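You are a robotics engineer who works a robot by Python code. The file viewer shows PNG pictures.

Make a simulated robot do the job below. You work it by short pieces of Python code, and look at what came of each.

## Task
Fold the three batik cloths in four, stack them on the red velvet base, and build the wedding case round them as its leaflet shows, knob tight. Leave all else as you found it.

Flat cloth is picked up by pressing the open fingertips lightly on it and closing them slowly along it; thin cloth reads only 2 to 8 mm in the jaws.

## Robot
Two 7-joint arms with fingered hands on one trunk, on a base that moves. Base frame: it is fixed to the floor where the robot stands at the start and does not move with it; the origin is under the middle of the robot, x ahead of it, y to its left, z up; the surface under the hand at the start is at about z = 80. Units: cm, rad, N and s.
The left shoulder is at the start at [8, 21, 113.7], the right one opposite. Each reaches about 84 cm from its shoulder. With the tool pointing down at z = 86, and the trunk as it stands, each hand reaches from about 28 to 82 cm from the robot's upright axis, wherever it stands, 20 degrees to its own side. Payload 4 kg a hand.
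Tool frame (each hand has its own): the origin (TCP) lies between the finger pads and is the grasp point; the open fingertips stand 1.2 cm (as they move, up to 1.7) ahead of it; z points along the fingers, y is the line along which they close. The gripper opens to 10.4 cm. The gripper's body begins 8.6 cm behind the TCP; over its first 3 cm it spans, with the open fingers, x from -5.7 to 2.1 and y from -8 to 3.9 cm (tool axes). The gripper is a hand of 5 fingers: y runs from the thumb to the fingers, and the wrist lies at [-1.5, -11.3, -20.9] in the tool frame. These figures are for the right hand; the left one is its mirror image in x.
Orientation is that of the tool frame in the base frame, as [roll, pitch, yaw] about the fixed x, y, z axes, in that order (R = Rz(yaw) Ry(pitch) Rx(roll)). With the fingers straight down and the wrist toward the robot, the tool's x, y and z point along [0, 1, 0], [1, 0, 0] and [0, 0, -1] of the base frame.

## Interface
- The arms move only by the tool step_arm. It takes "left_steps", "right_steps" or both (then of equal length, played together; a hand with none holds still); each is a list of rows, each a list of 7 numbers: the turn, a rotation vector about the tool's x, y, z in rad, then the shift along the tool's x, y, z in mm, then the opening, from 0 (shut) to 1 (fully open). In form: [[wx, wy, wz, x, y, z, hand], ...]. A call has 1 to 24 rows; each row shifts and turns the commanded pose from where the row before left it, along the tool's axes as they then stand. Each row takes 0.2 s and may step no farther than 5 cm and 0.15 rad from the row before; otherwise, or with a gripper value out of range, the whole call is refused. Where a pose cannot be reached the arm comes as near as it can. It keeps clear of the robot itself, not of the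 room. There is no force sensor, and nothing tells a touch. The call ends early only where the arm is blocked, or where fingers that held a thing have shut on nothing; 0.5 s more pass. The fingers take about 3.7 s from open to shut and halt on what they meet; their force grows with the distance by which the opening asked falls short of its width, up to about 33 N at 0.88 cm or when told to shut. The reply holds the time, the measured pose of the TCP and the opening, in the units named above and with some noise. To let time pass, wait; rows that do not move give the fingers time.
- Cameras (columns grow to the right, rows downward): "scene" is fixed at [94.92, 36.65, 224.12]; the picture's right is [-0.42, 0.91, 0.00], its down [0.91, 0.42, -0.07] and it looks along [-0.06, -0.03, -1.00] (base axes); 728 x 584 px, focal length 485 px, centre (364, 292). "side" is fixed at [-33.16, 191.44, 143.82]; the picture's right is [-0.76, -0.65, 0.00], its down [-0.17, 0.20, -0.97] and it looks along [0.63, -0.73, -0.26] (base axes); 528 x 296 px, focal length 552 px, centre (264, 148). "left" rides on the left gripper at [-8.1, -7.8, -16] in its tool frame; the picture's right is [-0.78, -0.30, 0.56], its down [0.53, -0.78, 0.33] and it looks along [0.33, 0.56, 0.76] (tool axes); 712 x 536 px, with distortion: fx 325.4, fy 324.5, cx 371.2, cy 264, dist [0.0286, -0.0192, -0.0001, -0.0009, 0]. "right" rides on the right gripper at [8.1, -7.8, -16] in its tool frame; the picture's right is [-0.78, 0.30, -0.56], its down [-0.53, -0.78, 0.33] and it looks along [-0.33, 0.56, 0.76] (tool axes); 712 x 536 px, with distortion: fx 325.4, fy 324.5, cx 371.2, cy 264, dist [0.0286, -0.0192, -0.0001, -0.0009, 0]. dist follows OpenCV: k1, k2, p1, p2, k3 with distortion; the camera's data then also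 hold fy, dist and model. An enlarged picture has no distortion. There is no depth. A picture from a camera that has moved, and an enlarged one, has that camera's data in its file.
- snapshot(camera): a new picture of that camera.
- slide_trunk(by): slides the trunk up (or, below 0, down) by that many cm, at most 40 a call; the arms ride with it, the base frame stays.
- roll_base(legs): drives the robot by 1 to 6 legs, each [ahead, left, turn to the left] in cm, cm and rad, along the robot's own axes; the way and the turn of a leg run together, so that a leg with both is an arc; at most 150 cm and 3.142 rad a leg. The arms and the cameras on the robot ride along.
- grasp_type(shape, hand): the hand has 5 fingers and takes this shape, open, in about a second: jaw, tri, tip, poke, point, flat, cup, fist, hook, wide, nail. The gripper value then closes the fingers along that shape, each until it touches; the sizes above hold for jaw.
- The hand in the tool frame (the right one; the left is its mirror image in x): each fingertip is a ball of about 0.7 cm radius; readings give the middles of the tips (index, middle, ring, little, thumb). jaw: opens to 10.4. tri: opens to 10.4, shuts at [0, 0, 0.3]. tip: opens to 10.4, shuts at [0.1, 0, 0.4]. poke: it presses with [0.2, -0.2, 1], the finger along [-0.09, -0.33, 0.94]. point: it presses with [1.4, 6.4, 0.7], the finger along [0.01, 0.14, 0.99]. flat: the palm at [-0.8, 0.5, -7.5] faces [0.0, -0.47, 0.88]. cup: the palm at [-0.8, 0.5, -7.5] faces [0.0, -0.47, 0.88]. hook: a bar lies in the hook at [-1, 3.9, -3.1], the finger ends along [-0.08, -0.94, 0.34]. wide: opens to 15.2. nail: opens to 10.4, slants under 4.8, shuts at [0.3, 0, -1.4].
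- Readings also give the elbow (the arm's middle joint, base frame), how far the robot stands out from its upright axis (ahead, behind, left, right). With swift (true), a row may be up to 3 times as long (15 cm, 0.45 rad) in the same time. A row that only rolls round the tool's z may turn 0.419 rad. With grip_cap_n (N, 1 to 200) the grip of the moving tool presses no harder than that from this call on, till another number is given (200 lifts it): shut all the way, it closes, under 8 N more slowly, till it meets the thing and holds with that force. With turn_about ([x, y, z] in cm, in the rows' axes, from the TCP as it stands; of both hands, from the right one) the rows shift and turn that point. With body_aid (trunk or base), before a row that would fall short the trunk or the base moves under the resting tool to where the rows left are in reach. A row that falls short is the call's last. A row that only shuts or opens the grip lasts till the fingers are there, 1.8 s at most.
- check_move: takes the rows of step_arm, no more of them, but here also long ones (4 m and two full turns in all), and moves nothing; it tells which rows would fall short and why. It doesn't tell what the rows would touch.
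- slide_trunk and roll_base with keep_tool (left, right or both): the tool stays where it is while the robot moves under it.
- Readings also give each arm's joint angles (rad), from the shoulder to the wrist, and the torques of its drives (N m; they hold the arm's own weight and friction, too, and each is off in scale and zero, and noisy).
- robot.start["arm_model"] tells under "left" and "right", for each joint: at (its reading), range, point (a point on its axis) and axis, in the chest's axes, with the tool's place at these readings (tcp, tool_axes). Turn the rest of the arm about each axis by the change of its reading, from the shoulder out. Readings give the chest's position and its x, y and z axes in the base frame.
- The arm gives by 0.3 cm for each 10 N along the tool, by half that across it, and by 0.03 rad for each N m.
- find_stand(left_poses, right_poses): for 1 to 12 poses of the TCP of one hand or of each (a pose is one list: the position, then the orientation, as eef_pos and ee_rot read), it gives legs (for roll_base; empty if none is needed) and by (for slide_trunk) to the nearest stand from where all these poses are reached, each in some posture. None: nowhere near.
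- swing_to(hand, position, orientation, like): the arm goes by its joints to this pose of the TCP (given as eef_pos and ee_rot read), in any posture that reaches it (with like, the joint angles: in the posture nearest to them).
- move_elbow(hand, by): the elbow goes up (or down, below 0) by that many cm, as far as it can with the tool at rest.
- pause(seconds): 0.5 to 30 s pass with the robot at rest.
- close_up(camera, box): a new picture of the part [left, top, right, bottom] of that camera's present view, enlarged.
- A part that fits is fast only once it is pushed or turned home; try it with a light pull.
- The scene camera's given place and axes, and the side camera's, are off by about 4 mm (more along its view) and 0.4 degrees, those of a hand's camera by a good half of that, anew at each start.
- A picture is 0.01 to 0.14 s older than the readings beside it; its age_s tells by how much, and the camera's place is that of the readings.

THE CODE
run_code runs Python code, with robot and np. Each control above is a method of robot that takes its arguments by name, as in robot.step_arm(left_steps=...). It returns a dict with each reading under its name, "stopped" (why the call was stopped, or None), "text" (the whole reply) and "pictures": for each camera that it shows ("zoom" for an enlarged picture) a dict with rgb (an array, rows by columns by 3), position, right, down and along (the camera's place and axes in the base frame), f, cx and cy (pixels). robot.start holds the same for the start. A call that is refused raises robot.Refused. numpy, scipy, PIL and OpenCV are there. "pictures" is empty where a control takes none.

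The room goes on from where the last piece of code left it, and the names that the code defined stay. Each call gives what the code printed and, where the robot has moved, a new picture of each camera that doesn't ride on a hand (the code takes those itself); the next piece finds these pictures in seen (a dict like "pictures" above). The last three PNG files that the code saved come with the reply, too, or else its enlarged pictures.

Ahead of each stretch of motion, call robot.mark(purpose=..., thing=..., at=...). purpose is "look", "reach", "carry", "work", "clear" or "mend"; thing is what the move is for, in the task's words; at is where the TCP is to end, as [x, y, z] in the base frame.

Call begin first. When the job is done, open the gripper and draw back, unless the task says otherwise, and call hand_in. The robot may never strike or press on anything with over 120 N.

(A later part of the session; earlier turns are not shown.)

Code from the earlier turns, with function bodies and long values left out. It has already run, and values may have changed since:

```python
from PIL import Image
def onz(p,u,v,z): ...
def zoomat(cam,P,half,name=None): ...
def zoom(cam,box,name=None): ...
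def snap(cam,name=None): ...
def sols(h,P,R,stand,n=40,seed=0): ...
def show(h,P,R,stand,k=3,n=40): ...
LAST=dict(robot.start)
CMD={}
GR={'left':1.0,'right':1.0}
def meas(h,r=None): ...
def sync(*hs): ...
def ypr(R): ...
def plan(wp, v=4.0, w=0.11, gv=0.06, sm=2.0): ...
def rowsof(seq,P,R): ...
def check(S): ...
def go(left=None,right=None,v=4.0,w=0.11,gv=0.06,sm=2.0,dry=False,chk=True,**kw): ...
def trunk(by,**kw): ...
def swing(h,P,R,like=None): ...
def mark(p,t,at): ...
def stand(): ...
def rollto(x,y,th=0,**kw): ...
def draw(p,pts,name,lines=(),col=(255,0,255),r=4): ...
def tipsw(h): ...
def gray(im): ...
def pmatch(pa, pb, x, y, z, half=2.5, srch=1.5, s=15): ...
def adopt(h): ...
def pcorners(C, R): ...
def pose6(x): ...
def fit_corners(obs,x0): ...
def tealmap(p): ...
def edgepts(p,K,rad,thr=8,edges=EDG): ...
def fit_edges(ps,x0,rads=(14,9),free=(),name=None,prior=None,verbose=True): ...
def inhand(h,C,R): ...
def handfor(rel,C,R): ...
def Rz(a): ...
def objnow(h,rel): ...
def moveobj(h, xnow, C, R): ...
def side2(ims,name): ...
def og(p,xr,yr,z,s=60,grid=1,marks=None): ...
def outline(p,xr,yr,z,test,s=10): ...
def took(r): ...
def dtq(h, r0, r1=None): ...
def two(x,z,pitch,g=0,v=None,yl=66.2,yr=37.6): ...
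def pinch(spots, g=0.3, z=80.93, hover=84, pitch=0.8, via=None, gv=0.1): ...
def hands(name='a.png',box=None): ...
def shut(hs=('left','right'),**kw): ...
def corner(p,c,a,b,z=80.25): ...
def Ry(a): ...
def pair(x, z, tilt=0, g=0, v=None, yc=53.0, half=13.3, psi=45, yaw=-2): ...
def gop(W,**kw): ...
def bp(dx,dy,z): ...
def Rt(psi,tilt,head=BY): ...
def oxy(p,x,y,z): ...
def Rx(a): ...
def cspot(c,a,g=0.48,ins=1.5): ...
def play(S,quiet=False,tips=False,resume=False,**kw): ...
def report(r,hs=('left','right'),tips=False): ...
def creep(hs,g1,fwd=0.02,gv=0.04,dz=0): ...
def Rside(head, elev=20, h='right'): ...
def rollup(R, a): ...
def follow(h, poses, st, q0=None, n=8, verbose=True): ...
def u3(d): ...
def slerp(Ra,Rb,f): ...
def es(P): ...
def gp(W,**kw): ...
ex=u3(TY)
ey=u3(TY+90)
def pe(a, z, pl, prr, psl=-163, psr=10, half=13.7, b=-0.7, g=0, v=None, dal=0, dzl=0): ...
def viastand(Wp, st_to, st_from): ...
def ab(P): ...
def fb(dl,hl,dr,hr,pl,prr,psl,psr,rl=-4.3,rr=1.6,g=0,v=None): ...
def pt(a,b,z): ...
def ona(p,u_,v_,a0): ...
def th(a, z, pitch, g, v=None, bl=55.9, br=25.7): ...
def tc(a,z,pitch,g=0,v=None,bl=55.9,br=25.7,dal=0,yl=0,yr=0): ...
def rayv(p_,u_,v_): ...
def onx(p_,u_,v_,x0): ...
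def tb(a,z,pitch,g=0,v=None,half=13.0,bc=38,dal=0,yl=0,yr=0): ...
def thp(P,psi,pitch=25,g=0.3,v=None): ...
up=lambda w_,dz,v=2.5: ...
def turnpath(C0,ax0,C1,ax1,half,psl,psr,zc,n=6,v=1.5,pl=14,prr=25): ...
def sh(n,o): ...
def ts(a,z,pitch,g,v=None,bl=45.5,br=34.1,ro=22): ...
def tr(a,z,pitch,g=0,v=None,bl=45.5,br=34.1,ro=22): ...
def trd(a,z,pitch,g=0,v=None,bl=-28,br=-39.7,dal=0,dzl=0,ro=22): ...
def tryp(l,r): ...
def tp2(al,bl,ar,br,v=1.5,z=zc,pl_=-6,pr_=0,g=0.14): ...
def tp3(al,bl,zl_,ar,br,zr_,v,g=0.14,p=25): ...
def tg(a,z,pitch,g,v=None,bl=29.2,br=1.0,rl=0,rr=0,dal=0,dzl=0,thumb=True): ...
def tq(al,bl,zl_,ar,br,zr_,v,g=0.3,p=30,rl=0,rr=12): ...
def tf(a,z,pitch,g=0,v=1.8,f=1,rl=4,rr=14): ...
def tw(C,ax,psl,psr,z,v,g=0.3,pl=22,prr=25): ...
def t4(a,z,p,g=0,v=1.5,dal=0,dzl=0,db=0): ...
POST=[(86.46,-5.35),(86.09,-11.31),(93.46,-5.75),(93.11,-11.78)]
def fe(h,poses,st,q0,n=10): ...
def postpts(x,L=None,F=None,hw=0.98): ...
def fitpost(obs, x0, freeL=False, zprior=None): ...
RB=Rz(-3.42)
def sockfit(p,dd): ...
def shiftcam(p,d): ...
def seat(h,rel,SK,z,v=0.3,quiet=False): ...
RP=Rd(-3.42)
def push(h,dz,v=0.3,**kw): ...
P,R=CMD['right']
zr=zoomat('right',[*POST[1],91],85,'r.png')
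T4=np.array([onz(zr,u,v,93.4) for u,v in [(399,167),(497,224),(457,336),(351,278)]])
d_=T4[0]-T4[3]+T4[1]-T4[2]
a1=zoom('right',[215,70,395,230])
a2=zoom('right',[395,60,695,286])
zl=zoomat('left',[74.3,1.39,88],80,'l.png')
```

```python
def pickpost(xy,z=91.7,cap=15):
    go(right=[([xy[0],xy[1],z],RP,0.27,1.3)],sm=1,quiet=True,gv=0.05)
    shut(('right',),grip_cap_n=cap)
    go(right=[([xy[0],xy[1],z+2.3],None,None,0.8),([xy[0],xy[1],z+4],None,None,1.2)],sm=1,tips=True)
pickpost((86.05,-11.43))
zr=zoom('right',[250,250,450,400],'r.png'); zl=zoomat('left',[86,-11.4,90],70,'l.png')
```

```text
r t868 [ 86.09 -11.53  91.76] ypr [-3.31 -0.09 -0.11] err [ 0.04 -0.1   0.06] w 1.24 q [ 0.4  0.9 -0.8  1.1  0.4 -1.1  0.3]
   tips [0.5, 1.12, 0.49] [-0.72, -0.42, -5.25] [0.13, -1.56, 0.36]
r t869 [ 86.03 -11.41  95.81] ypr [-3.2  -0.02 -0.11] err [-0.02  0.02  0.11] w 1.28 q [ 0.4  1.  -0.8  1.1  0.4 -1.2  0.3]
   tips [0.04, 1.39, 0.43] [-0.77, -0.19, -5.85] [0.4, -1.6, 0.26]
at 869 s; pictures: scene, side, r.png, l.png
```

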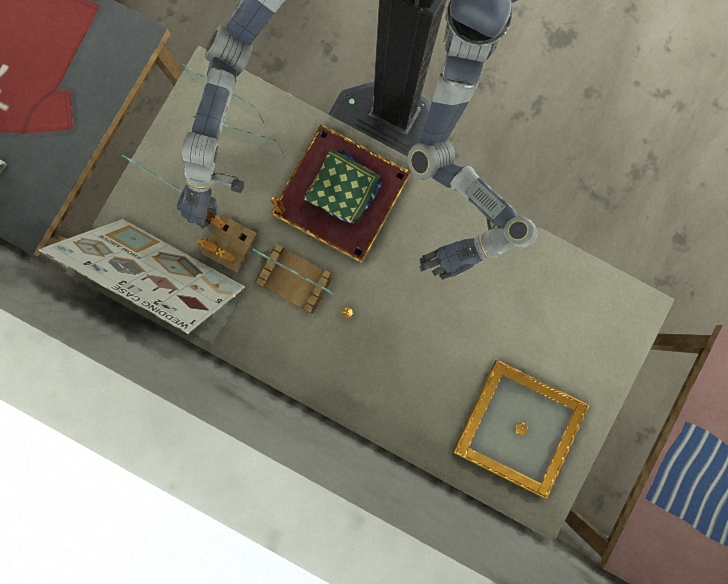

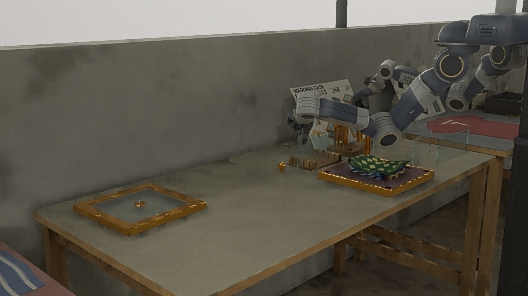

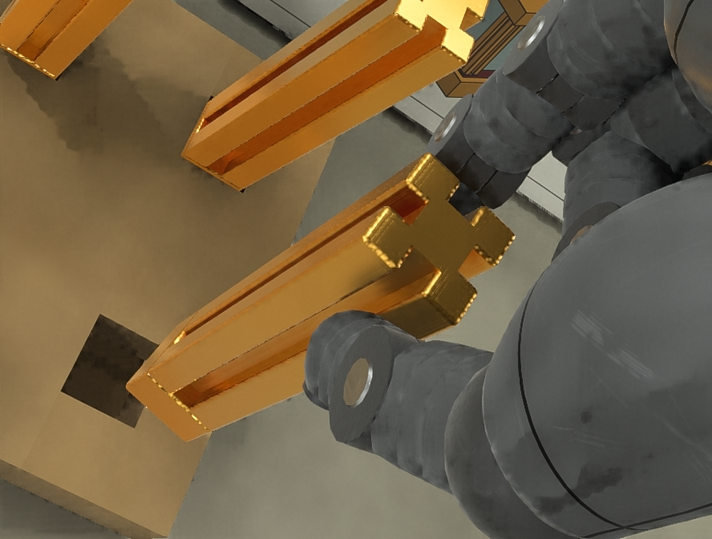

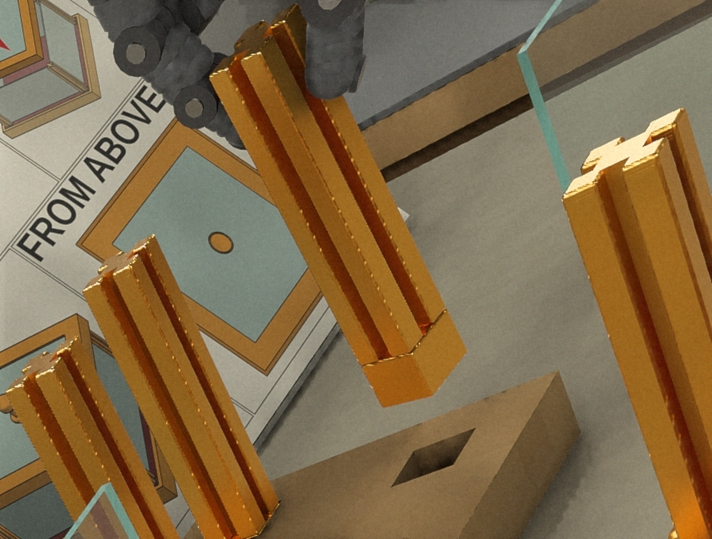

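```python
x=fitpost([(zr,dict(tFL=(428,152),tFR=(516,237),tNL=(361,238),tNR=(456,326),fNL=(146,371),fNR=(210,432),bNL=(125,387),bNR=(188,443),fFL=(180,324)),False),(zl,dict(bFL=(384,408),bNL=(433,395),bNR=(467,351),fFL=(362,366),fNL=(412,353),fNR=(445,308),tFL=(209,76)),True)],[86,-11.4,84.7,-10,0,0])
rel=inhand('right',*pose6(x)); print(rel[0])
TGT=np.array([75.82,27.3])
W=[handfor(rel,[83,-7.5,86.8],RB)+(None,2),handfor(rel,[79.8,-1,86.8],RB)+(None,3),handfor(rel,[79.5,19,86.5],RB)+(None,4),handfor(rel,[*TGT,85],RB)+(None,2.5),handfor(rel,[*TGT,83.3],RB)+(None,1)]
print(go(right=W,dry=True)); fe('right',[w_[:2] for w_ in W],stand(),None)
print(meas('left')[0],LAST['left_elbow'])
```

```text
post [ 85.8  -12.34  84.54 -18.04  -0.18  -5.62   0.02  -0.1    0.22  12.85   1.78] rms px 4.0
[-0.92 -0.18 11.27]
18 rows every row is in reach
right fingertips at the last pose, as now bent (base frame): [[77.1, 27.5, 94.3], [75.7, 25.8, 100.5], [75.8, 24.0, 101.0], [76.0, 22.8, 101.4], [74.1, 27.2, 94.4]]
True
   [83. -8. 98.] err 0.0 mg 0.75 [ 0.5  0.9 -0.8  1.3  0.7 -1.3  0.1] elbow [ 46. -22. 107.]
   [80. -1. 98.] err 0.0 mg 0.69 [ 0.4  0.8 -0.8  1.4  0.6 -1.3  0.3] elbow [ 45. -20. 105.]
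   [79. 19. 98.] err 0.0 mg 0.74 [-0.1  1.  -0.9  1.2  0.4 -1.3  0.7] elbow [ 51. -10. 109.]
   [76. 27. 96.] err 0.0 mg 0.75 [-0.3  1.  -0.9  1.1  0.3 -1.3  0.9] elbow [ 51.  -4. 109.]
   [76. 27. 95.] err 0.0 mg 0.78 [-0.3  1.  -0.9  1.   0.3 -1.2  0.9] elbow [ 51.  -4. 109.]
[ 72.74  47.01 100.02] [49.1, 35.6, 103.8]
at 869 s; pictures: scene, side
```

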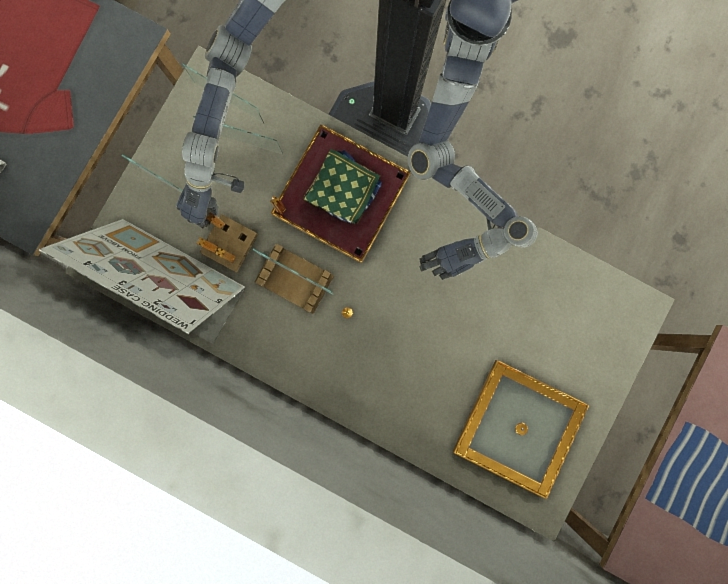

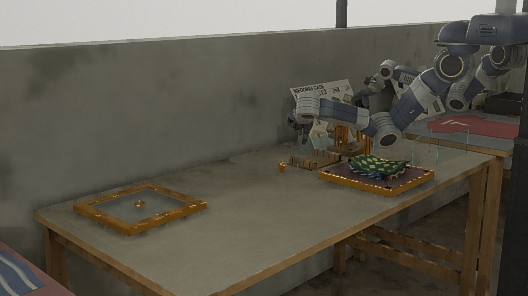

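```python
mark('carry','post',W[-1][0]-[0,0,2.5])
go(right=W,sm=1.5,tips=True)
zr=zoom('right',[250,250,450,400],'r.png'); zr2=zoomat('right',[*TGT,83.3],35,'r2.png'); zl=zoomat('left',[*TGT,87],85,'l.png')
```

```text
r t873 [75.71 27.24 94.63] ypr [11.21 -1.    5.21] err [-0.06  0.09  0.02] w 1.24 q [-0.3  1.  -0.9  1.   0.3 -1.2  0.9]
   tips [0.09, 1.3, 0.43] [-0.77, -0.19, -5.85] [-0.09, -1.78, 0.35]
at 873 s; pictures: scene, side, r.png, r2.png, l.png
```

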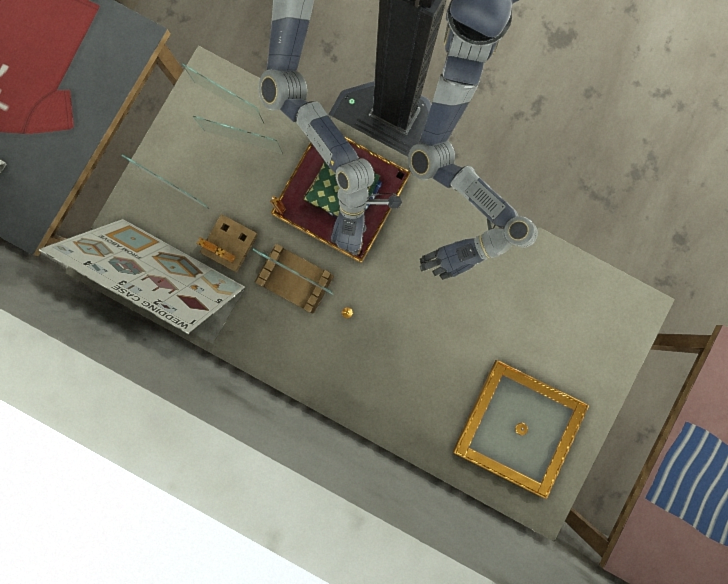

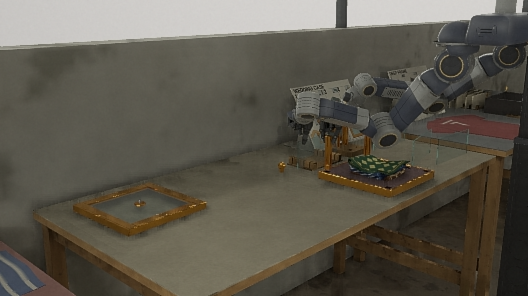

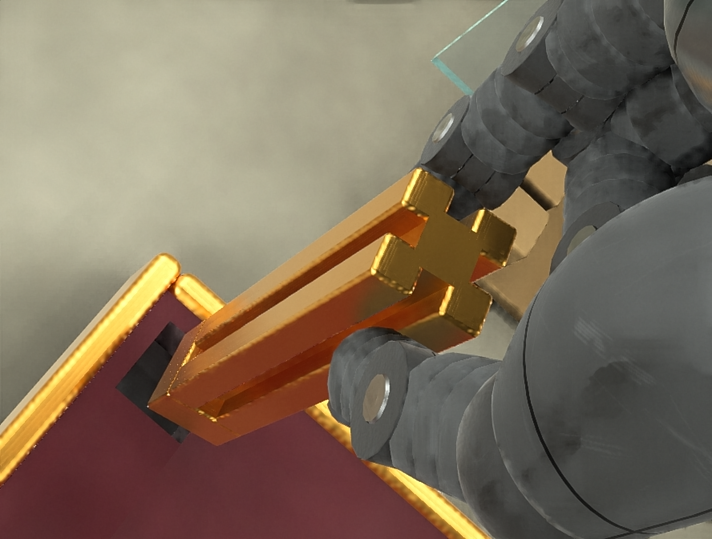

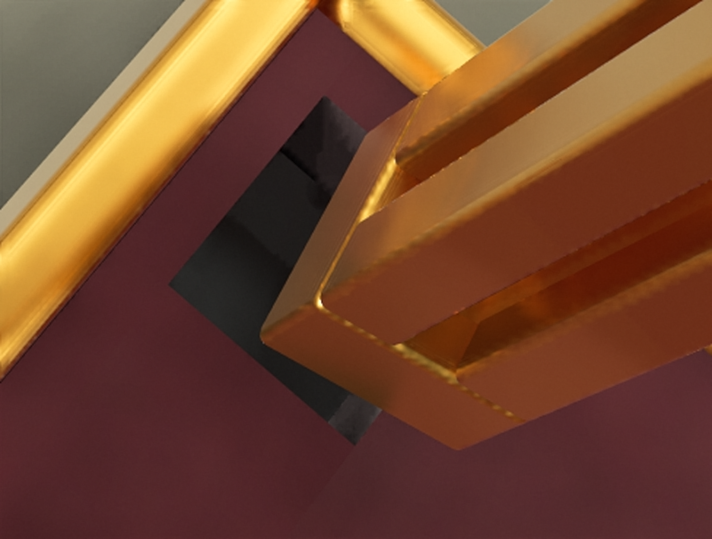

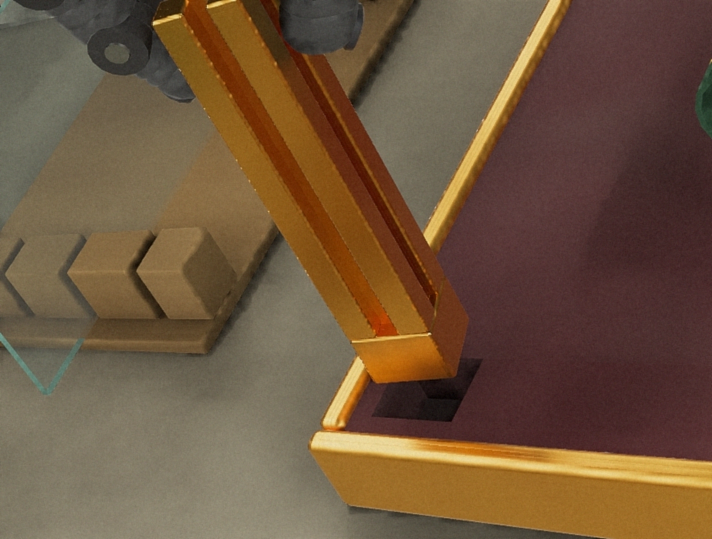

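```python
sR,e1=sockfit(zr2,dict(FL=(327,95),NL=(169,285),NR=(355,446))); sL,e2=sockfit(zl,dict(FL=(372,417),NL=(452,422),NR=(483,359))); print(sR,e1,sL,e2); zlc=shiftcam(zl,sR-sL)
x=fitpost([(zr,dict(tFL=(417,166),tFR=(519,231),tNL=(369,272),tNR=(477,339)),False),(zr2,dict(bFL=(367,135),bNL=(260,340),bNR=(458,451),fFL=(420,94),fNL=(315,302),fNR=(526,422)),False),(zlc,dict(bFL=(374,384),bNL=(455,378),bNR=(469,318),fFL=(351,341),fNL=(431,333),fNR=(446,274),tFL=(153,23)),False)],[75.8,27,83.3,-3.5,0,0])
rel=inhand('right',*pose6(x)); SK=np.r_[sR[:2],-3.42]; print(rel[0])
xn=seat('right',rel,SK,83.0,v=0.6)
zr=zoom('right',[250,250,450,400],'r.png'); zr2=zoomat('right',[*TGT,83.3],35,'r2.png'); zl=zoomat('left',[*TGT,87],85,'l.png')
```

```text
[75.98 27.29 -3.9 ] 0.47777790810901144 [75.72 27.52 -2.8 ] 0.25818527471149433
post [75.9  26.82 83.51  7.67 -1.39 -2.18  0.    0.    0.   12.85  1.78] rms px 2.2
[-1.45 -0.09 11.03]
now [ 0.02 -0.06 83.08  0.18 -0.16  0.04] z err 0.11
at 874 s; pictures: scene, side, r.png, r2.png, l.png
```

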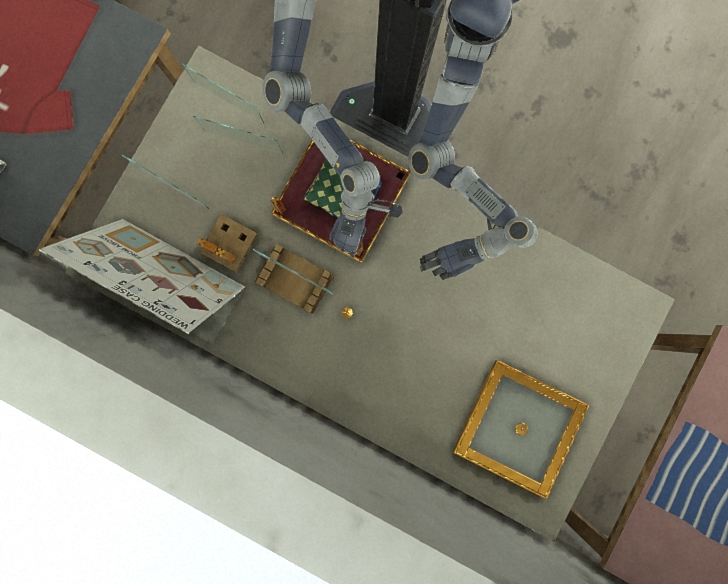

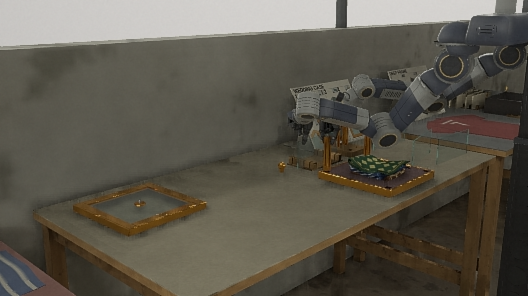

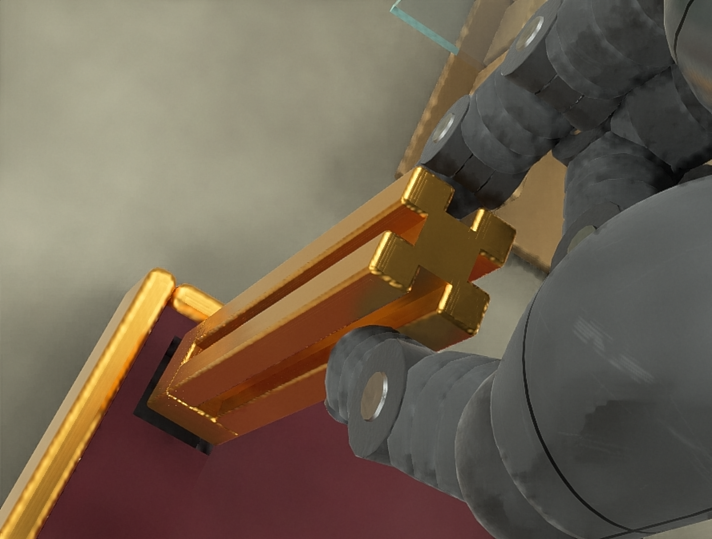

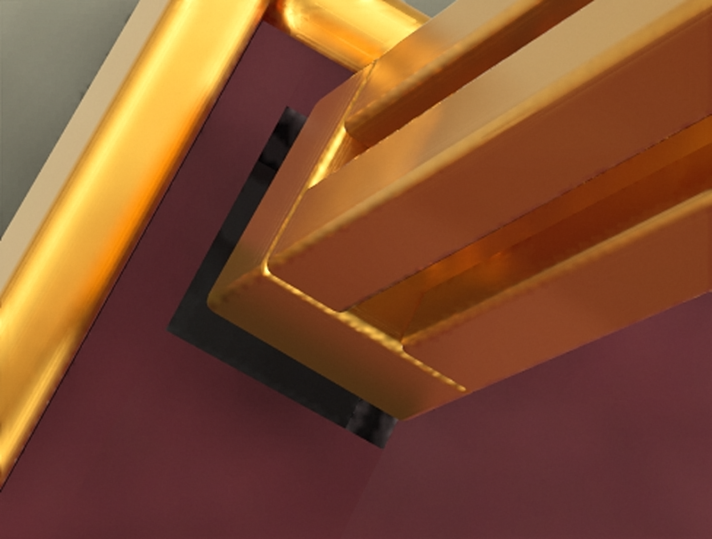

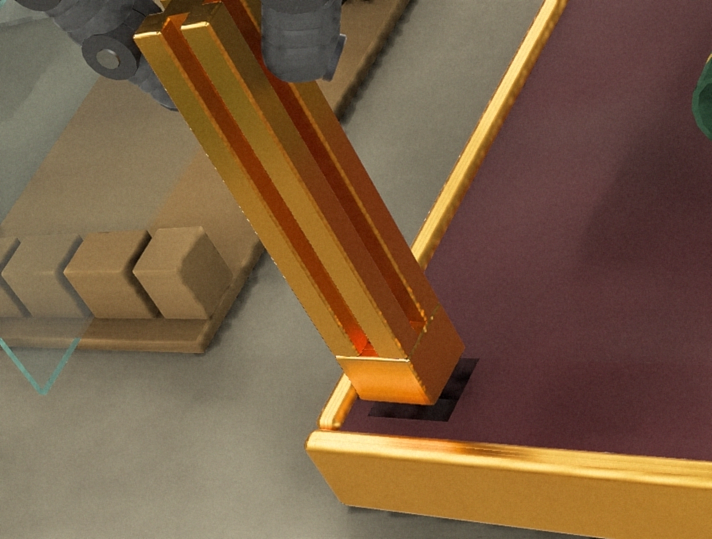

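```python
sR,e1=sockfit(zr2,dict(FL=(287,106),NL=(166,328),NR=(383,450))); sL,e2=sockfit(zl,dict(FL=(368,416),NL=(448,422),NR=(479,359))); zlc=shiftcam(zl,sR-sL)
x=fitpost([(zr,dict(tFL=(418,165),tFR=(519,231),tNL=(366,269),tNR=(475,340)),False),(zr2,dict(bFL=(316,104),bNL=(205,304),bNR=(401,421),fFL=(373,63),fNL=(262,270),fNR=(469,392)),False),(zlc,dict(bFL=(358,400),bNL=(436,404),bNR=(465,346),fFL=(334,355),fNL=(410,360),fNR=(440,301),tFL=(134,36)),False)],[75.8,27,83.3,-3.5,0,0])
print('sock',sR,'offset',x[:2]-sR[:2]); rel=inhand('right',*pose6(x)); SK=np.r_[sR[:2],-3.42]
r0=dict(LAST); xn=seat('right',rel,SK,82.1,v=0.3)
if abs(meas('right')[0][2]-CMD['right'][0][2])<0.15: push('right',1.5,v=0.5)
zl=zoomat('left',[*TGT,87],85,'l.png'); zr=zoom('right',[250,250,450,400],'r.png')
```

```text
post [75.98 27.27 83.11 -4.43 -0.14  0.06  0.    0.    0.   12.85  1.78] rms px 2.2
sock [75.91 27.31 -3.87] offset [ 0.07 -0.04]
now [ 0.15  0.06 82.5  -0.3  -0.42  0.2 ] z err 0.51
at 876 s; pictures: scene, side, l.png, r.png
```

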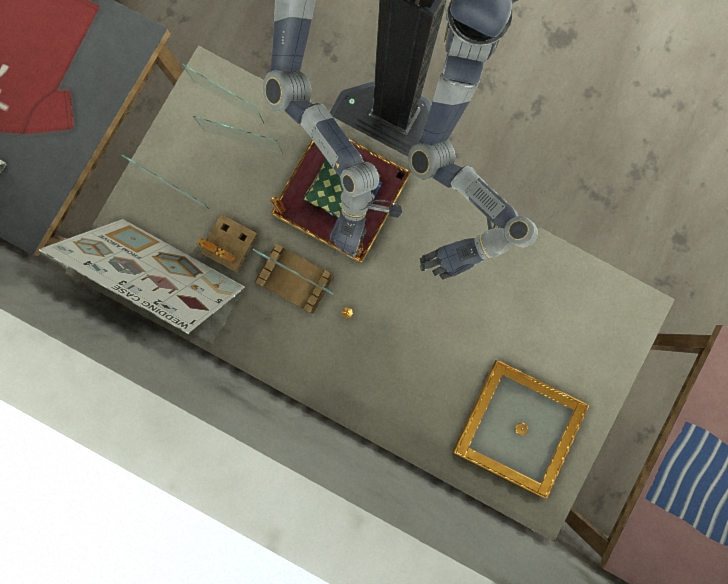

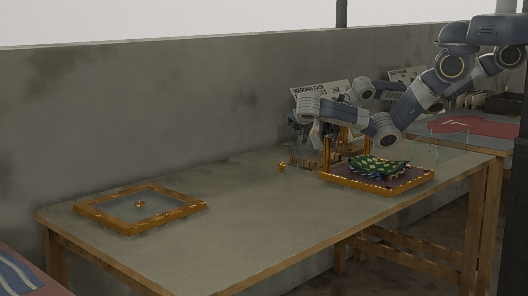

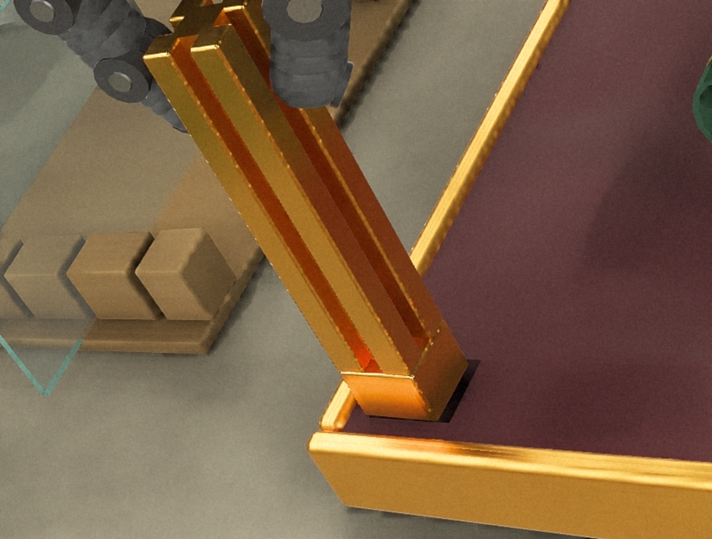

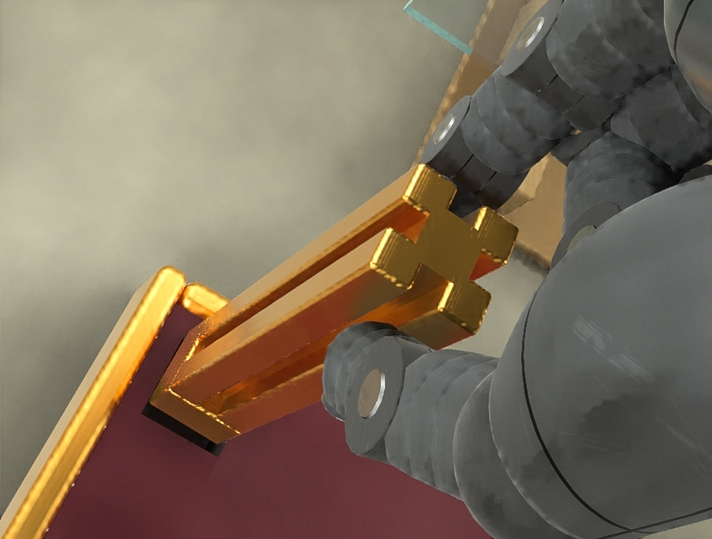

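```python
zr2=zoomat('right',[*TGT,83.0],35,'r2.png'); zl2=zoomat('left',[*TGT,83.3],35,'l2.png')
```

```text
at 876 s; pictures: r2.png, l2.png
```

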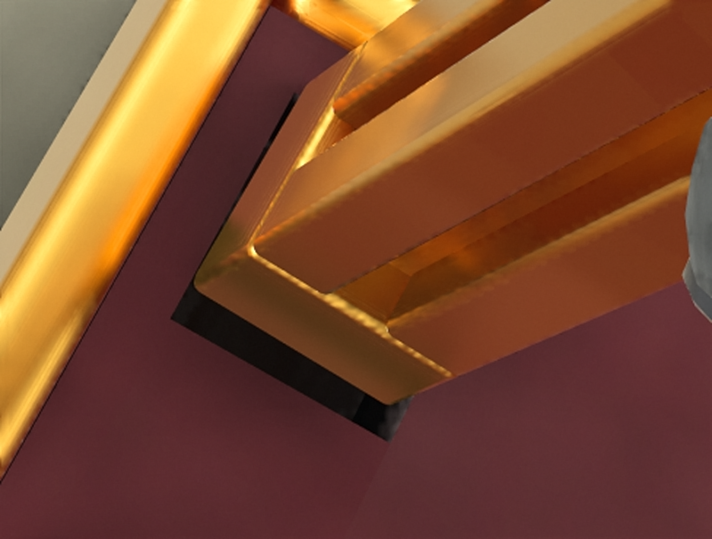

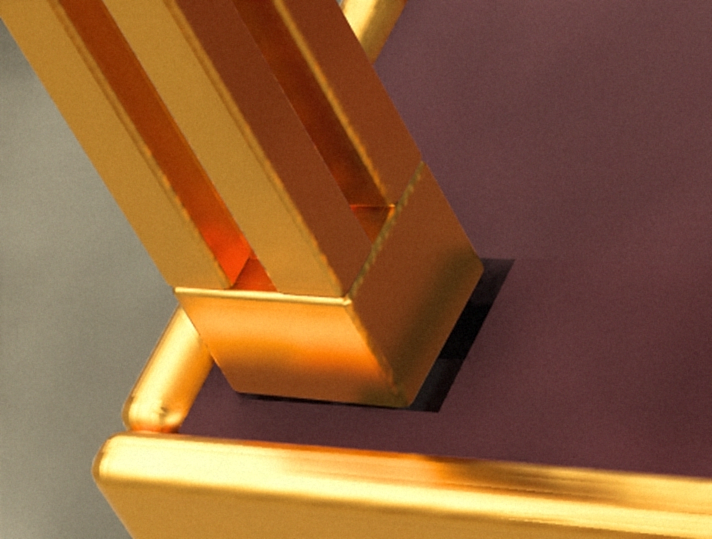

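```python
xn=objnow('right',rel); Pm=meas('right')[0]; P,R=CMD['right']
# the true foot sits 0.27 beyond the middle; the model says xn
SK2=SK.copy(); SK2[:2]=xn[:2]-0.27*ex[:2]-0.01*ey[:2]; print(SK2-SK)
dxy=np.r_[SK2[:2]-SK[:2],0]
go(right=[(P+dxy*0.5+[0,0,0.72],R,None,0.5),(P+dxy+[0,0,0.72],R,None,0.3)],sm=0,chk=False,quiet=True); print(objnow('right',rel)[:3]-[*SK2[:2],0])
zr2=zoomat('right',[*TGT,83.0],35,'r2.png'); zl2=zoomat('left',[*TGT,83.3],35,'l2.png')
```

```text
[-0.12  0.07  0.  ]
[ 0.06 -0.   82.83]
at 877 s; pictures: scene, side, r2.png, l2.png
```

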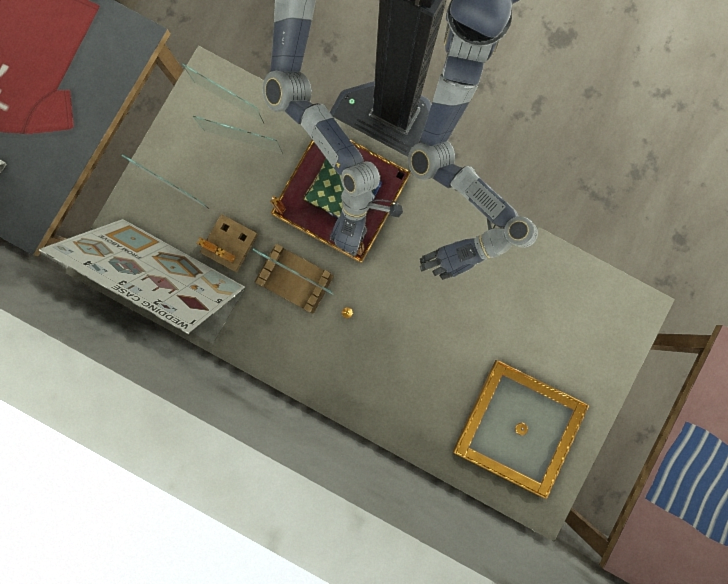

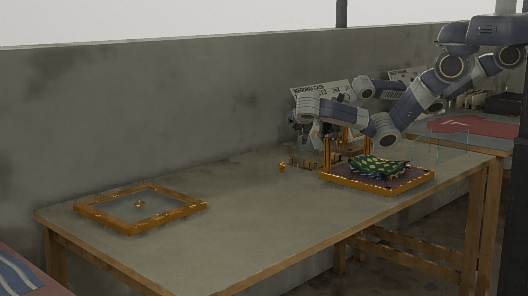

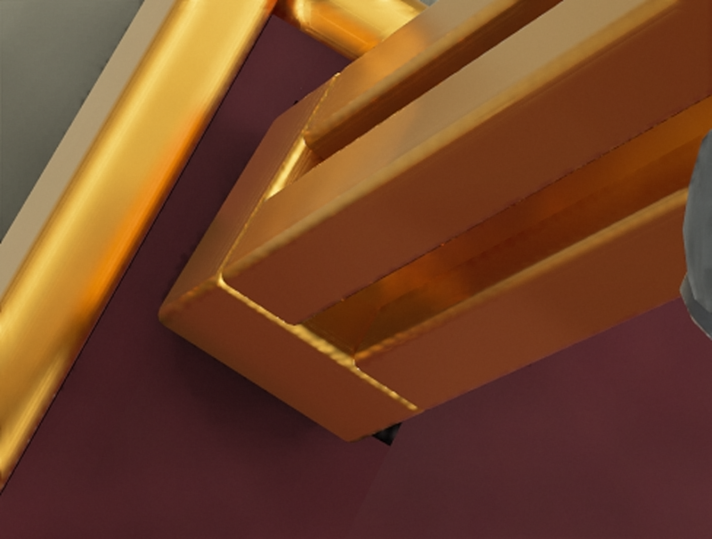

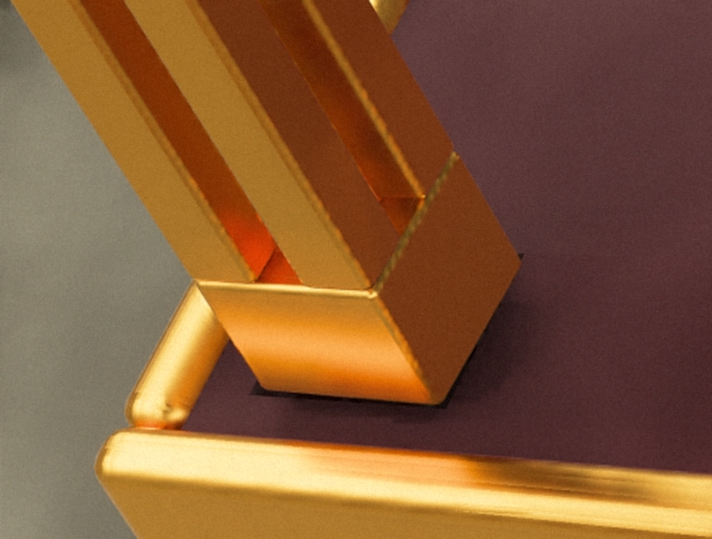

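```python
nr=onz(zr2,391,445,82.6); sR=np.r_[(nr-Rz(-3.42)@[-1.06,-1.06,0])[:2],-3.42]; sL,e2=sockfit(zl2,dict(FL=(249,393),NL=(446,408),NR=(523,254))); print(sR,sL,e2); zlc=shiftcam(zl2,sR-sL)
zr=zoom('right',[250,250,450,400],'r.png')
x=fitpost([(zr2,dict(bFL=(277,121),bNL=(157,318),bNR=(347,443),fFL=(340,73),fNL=(216,277),fNR=(420,410)),False),(zlc,dict(bFL=(262,391),bNL=(442,405),bNR=(520,259),fFL=(194,280),fNL=(376,294),fNR=(457,152)),False)],[75.8,27,83.3,-3.5,0,0])
print('offset',x[:2]-sR[:2])
```

```text
[75.91 27.31 -3.42] [75.74 27.5  -3.48] 0.6253970444222385
post [75.67 27.56 82.85 -6.21  1.26  0.18  0.    0.    0.   12.85  1.78] rms px 2.3
offset [-0.24  0.25]
at 877 s; pictures: r.png
```

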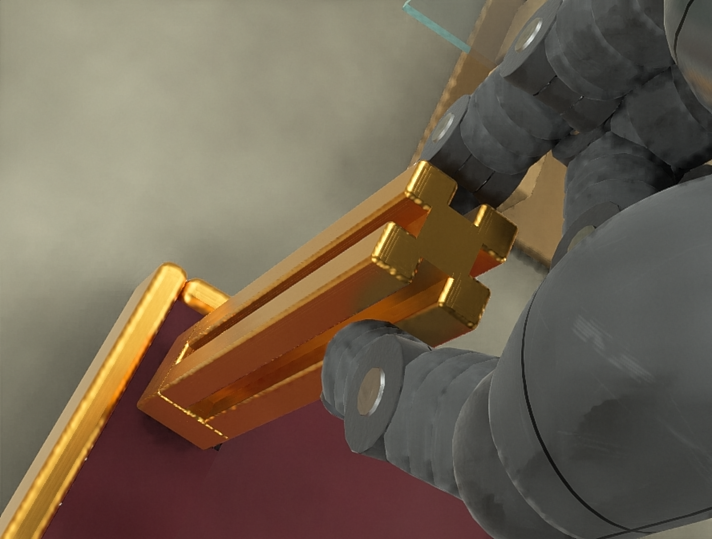

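```python
x=fitpost([(zr,dict(tFL=(420,158),tFR=(520,228),tNL=(368,262),tNR=(474,333)),False),(zr2,dict(bFL=(277,121),bNL=(157,318),bNR=(347,443),fFL=(340,73),fNL=(216,277),fNR=(420,410)),False),(zlc,dict(bFL=(262,391),bNL=(442,405),bNR=(520,259),fFL=(194,280),fNL=(376,294),fNR=(457,152)),False)],[75.8,27,83.3,-3.5,0,0])
rel=inhand('right',*pose6(x)); SK=sR.copy()
xn=seat('right',rel,SK,82.78,v=0.3)
zr2=zoomat('right',[*TGT,83.0],35,'r2.png'); zl2=zoomat('left',[*TGT,83.3],35,'l2.png')
```

```text
post [75.67 27.56 82.85 -6.03  1.08  0.57  0.    0.    0.   12.85  1.78] rms px 2.2
now [-0.05  0.01 82.71  0.19  0.09  0.11] z err 0.04
at 877 s; pictures: scene, side, r2.png, l2.png
```

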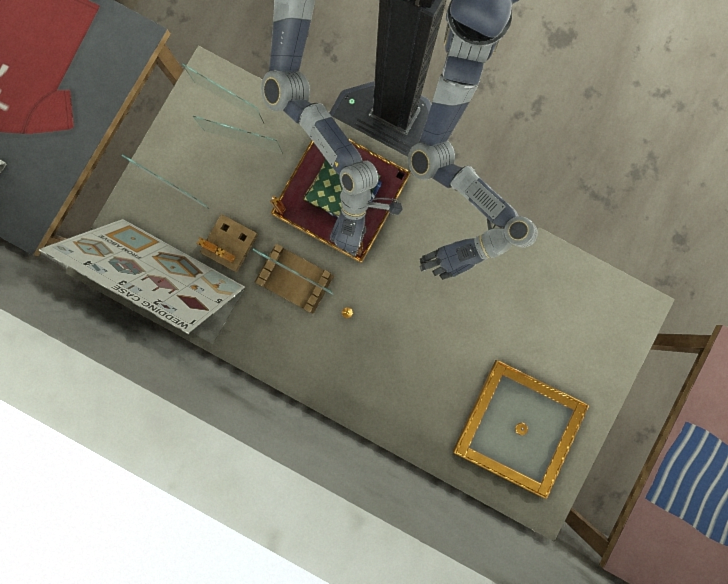

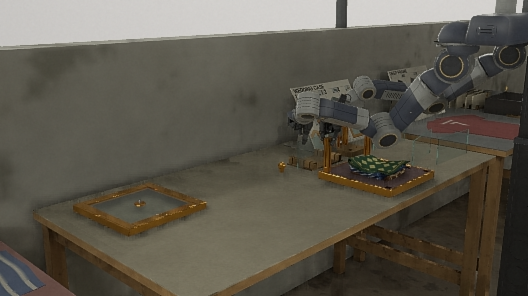

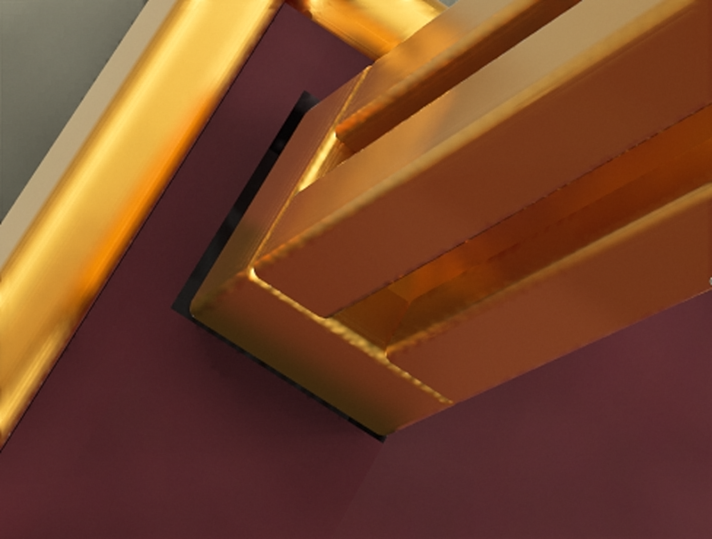

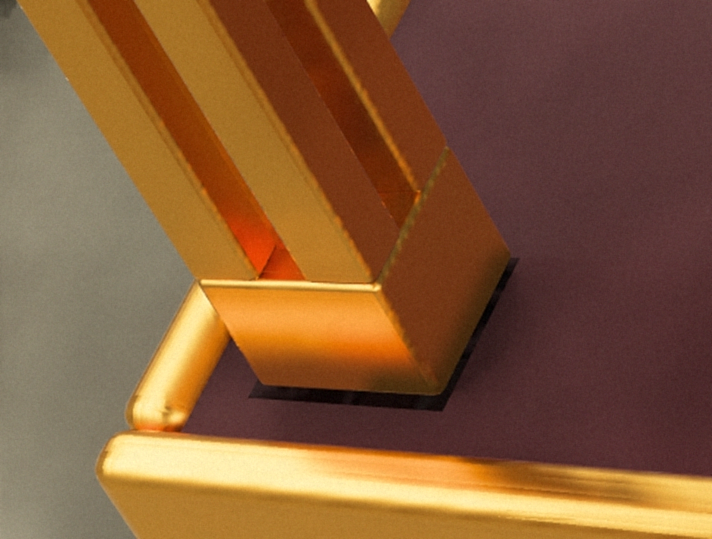

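```python
r0=dict(LAST); P,R=CMD['right']
go(right=[(P+[0.02,0.04,-0.6],R,None,0.25)],sm=0,chk=False,quiet=True); e_=meas('right')[0][2]-CMD['right'][0][2]; print(e_)
if abs(e_)<0.2: push('right',1.5,v=0.5)
zl=zoomat('left',[*TGT,87],85,'l.png'); zr=zoom('right',[250,250,450,400],'r.png')
```

```text
0.10956524573035153
cmd z 91.65 meas z 91.89 obj [75.94 27.42 80.81 -3.24  0.05  0.23] F [ 2.3  1.1 -3.2] tips [0.04, 1.4, 0.5] [0.08, -1.63, 0.3]
at 879 s; pictures: scene, side, l.png, r.png
```

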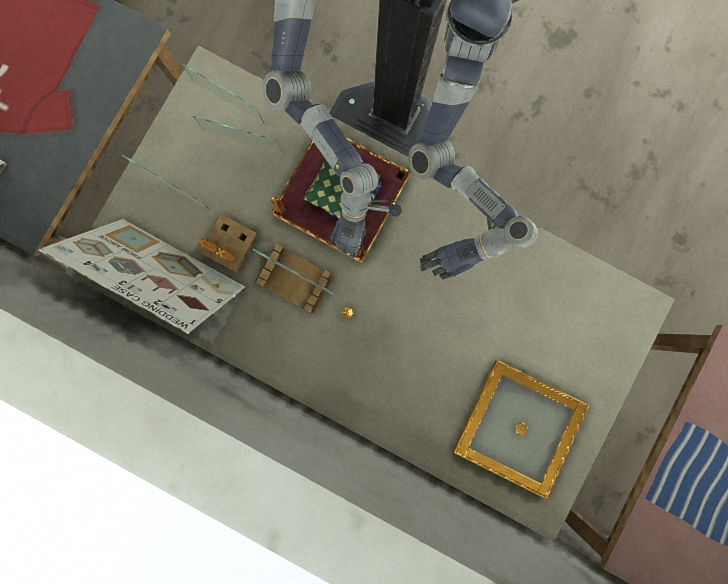

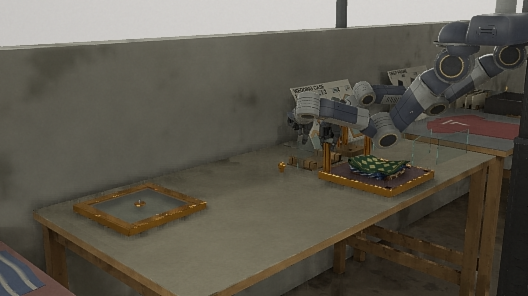

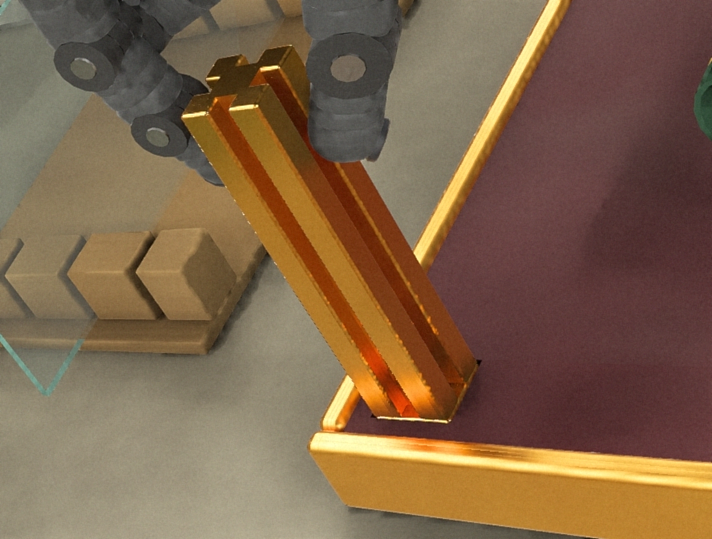

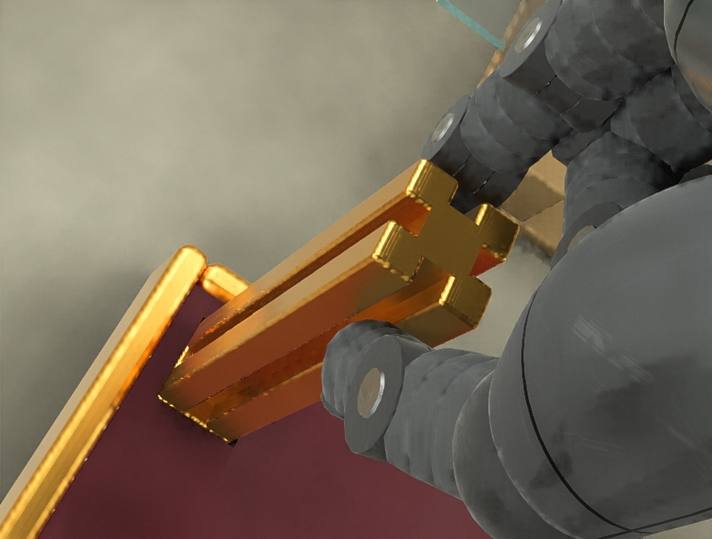

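```python
mark('clear','post',[75.9,27.3,97.5])
P,R=CMD['right']
go(right=[(P+[0,0,0.25],R,0.36)],sm=0,gv=0.13,chk=False,quiet=True)
go(right=[(P+[0,0,6],R,0.5,2)],sm=1,chk=False,quiet=True)
mark('reach','post',[*POST[2],91.3])
took(robot.grasp_type(shape='tri',hand='right')); GR['right']=1
go(right=[([93.42,-5.78,96.3],RP,0.36,4)],gv=0.08,sm=1.5,tips=True)
zr=zoomat('right',[*POST[2],91],85,'r.png'); zl=zoomat('left',[*TGT,87],85,'l.png')
```

```text
r t886 [93.35 -5.84 96.37] ypr [-3.31  0.32  0.23] err [-0.07 -0.06  0.07] w 5.52 q [ 0.1  1.2 -0.8  0.6  0.5 -1.1  0.4]
   tips [0.81, 5.14, 0.48] [-0.91, 2.31, 0.26] [0.04, -2.59, 0.28]
at 887 s; pictures: scene, side, r.png, l.png
```

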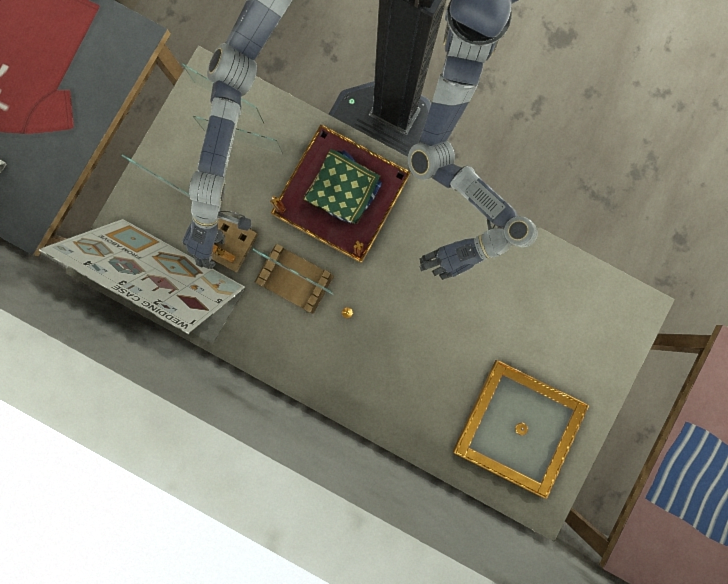

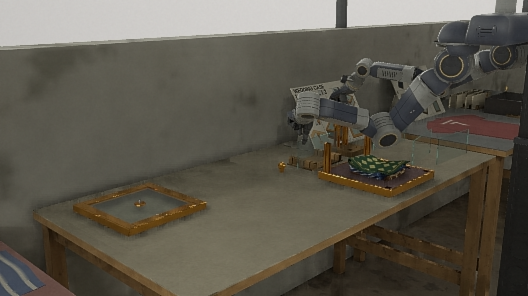

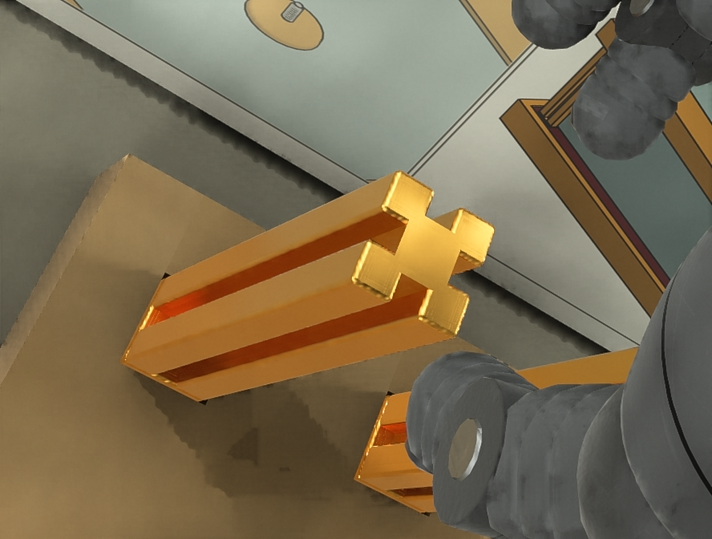

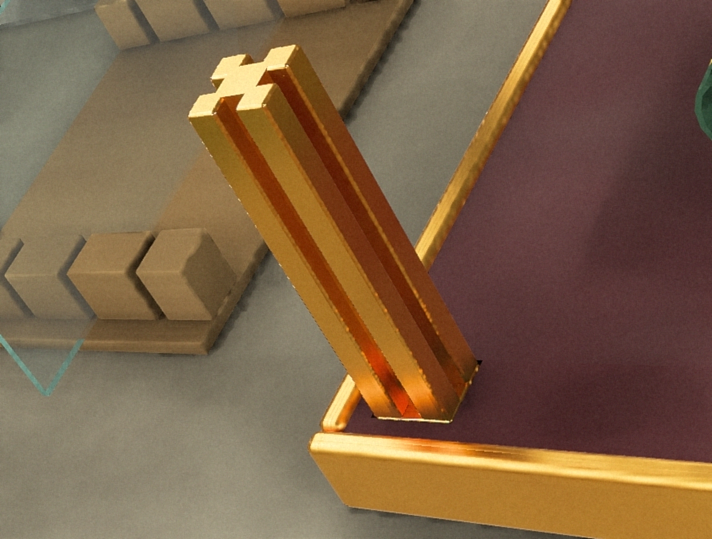

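```python
pr=snap('right','p.png'); zl=zoomat('left',[96,-6,95],70,'l.png'); zs=zoomat('scene',[98,-10,92],60,'s.png'); print(LAST['right_fingertips'],LAST['right_gripper_width'])
```

```text
[[0.81, 5.14, 0.48], [-0.91, 2.31, 0.26], [-2.51, -0.66, -5.59], [-3.78, -0.8, -6.16], [0.04, -2.59, 0.28]] 5.52
at 887 s; pictures: p.png, l.png, s.png
```

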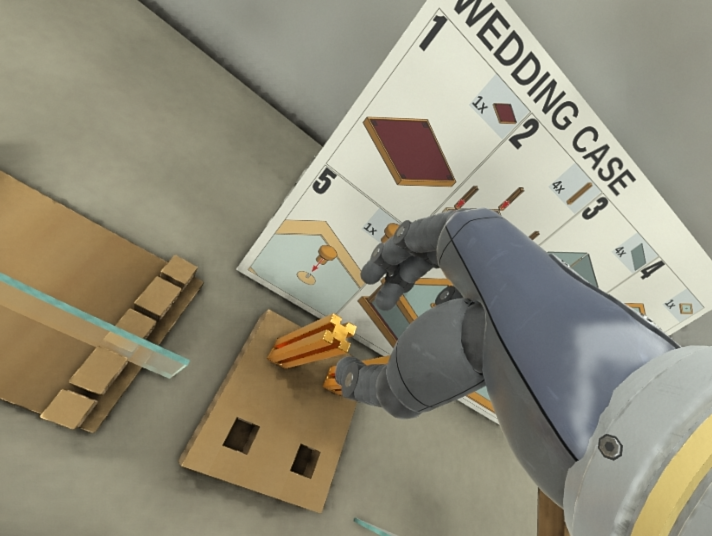

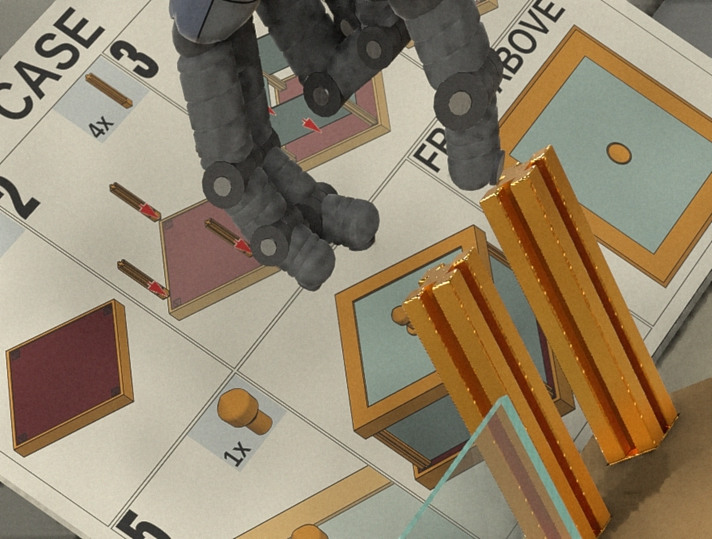

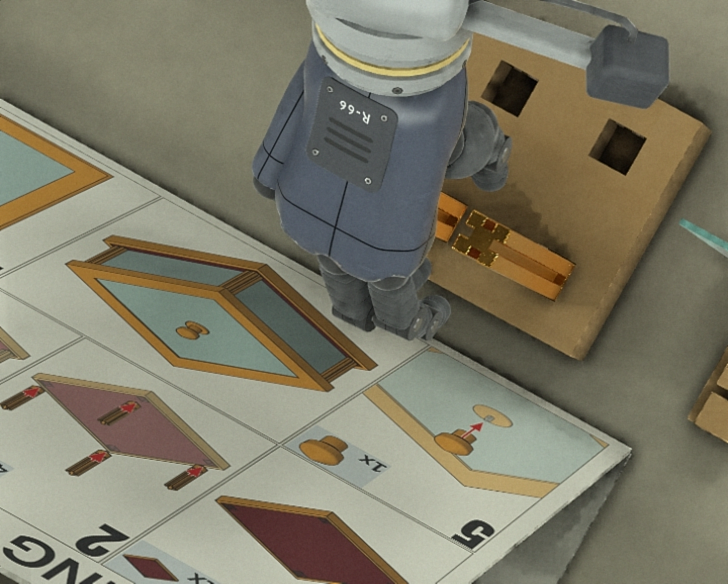

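```python
T4=np.array([onz(zr,u,v,93.4) for u,v in [(399,169),(497,226),(456,337),(350,280)]]); C3=T4.mean(0); print(C3)
Pg=C3+Rz(-3.42)@[0.08,0.1,0]; Pg[2]=91.3
go(right=[(Pg+[0,0,2.5],RP,0.42,1.3),(Pg,RP,0.3,1.0)],sm=1,tips=True,gv=0.05)
```

```text
[93.43 -5.86 93.4 ]
r t888 [93.44 -5.79 91.34] ypr [-3.43  0.21  0.17] err [-0.08 -0.03  0.04] w 3.04 q [ 0.1  1.1 -0.8  0.5  0.5 -0.9  0.4]
   tips [0.84, 2.12, 0.43] [-0.84, 2.2, 0.38] [-0.01, -2.19, 0.32]
at 888 s; pictures: scene, side
```

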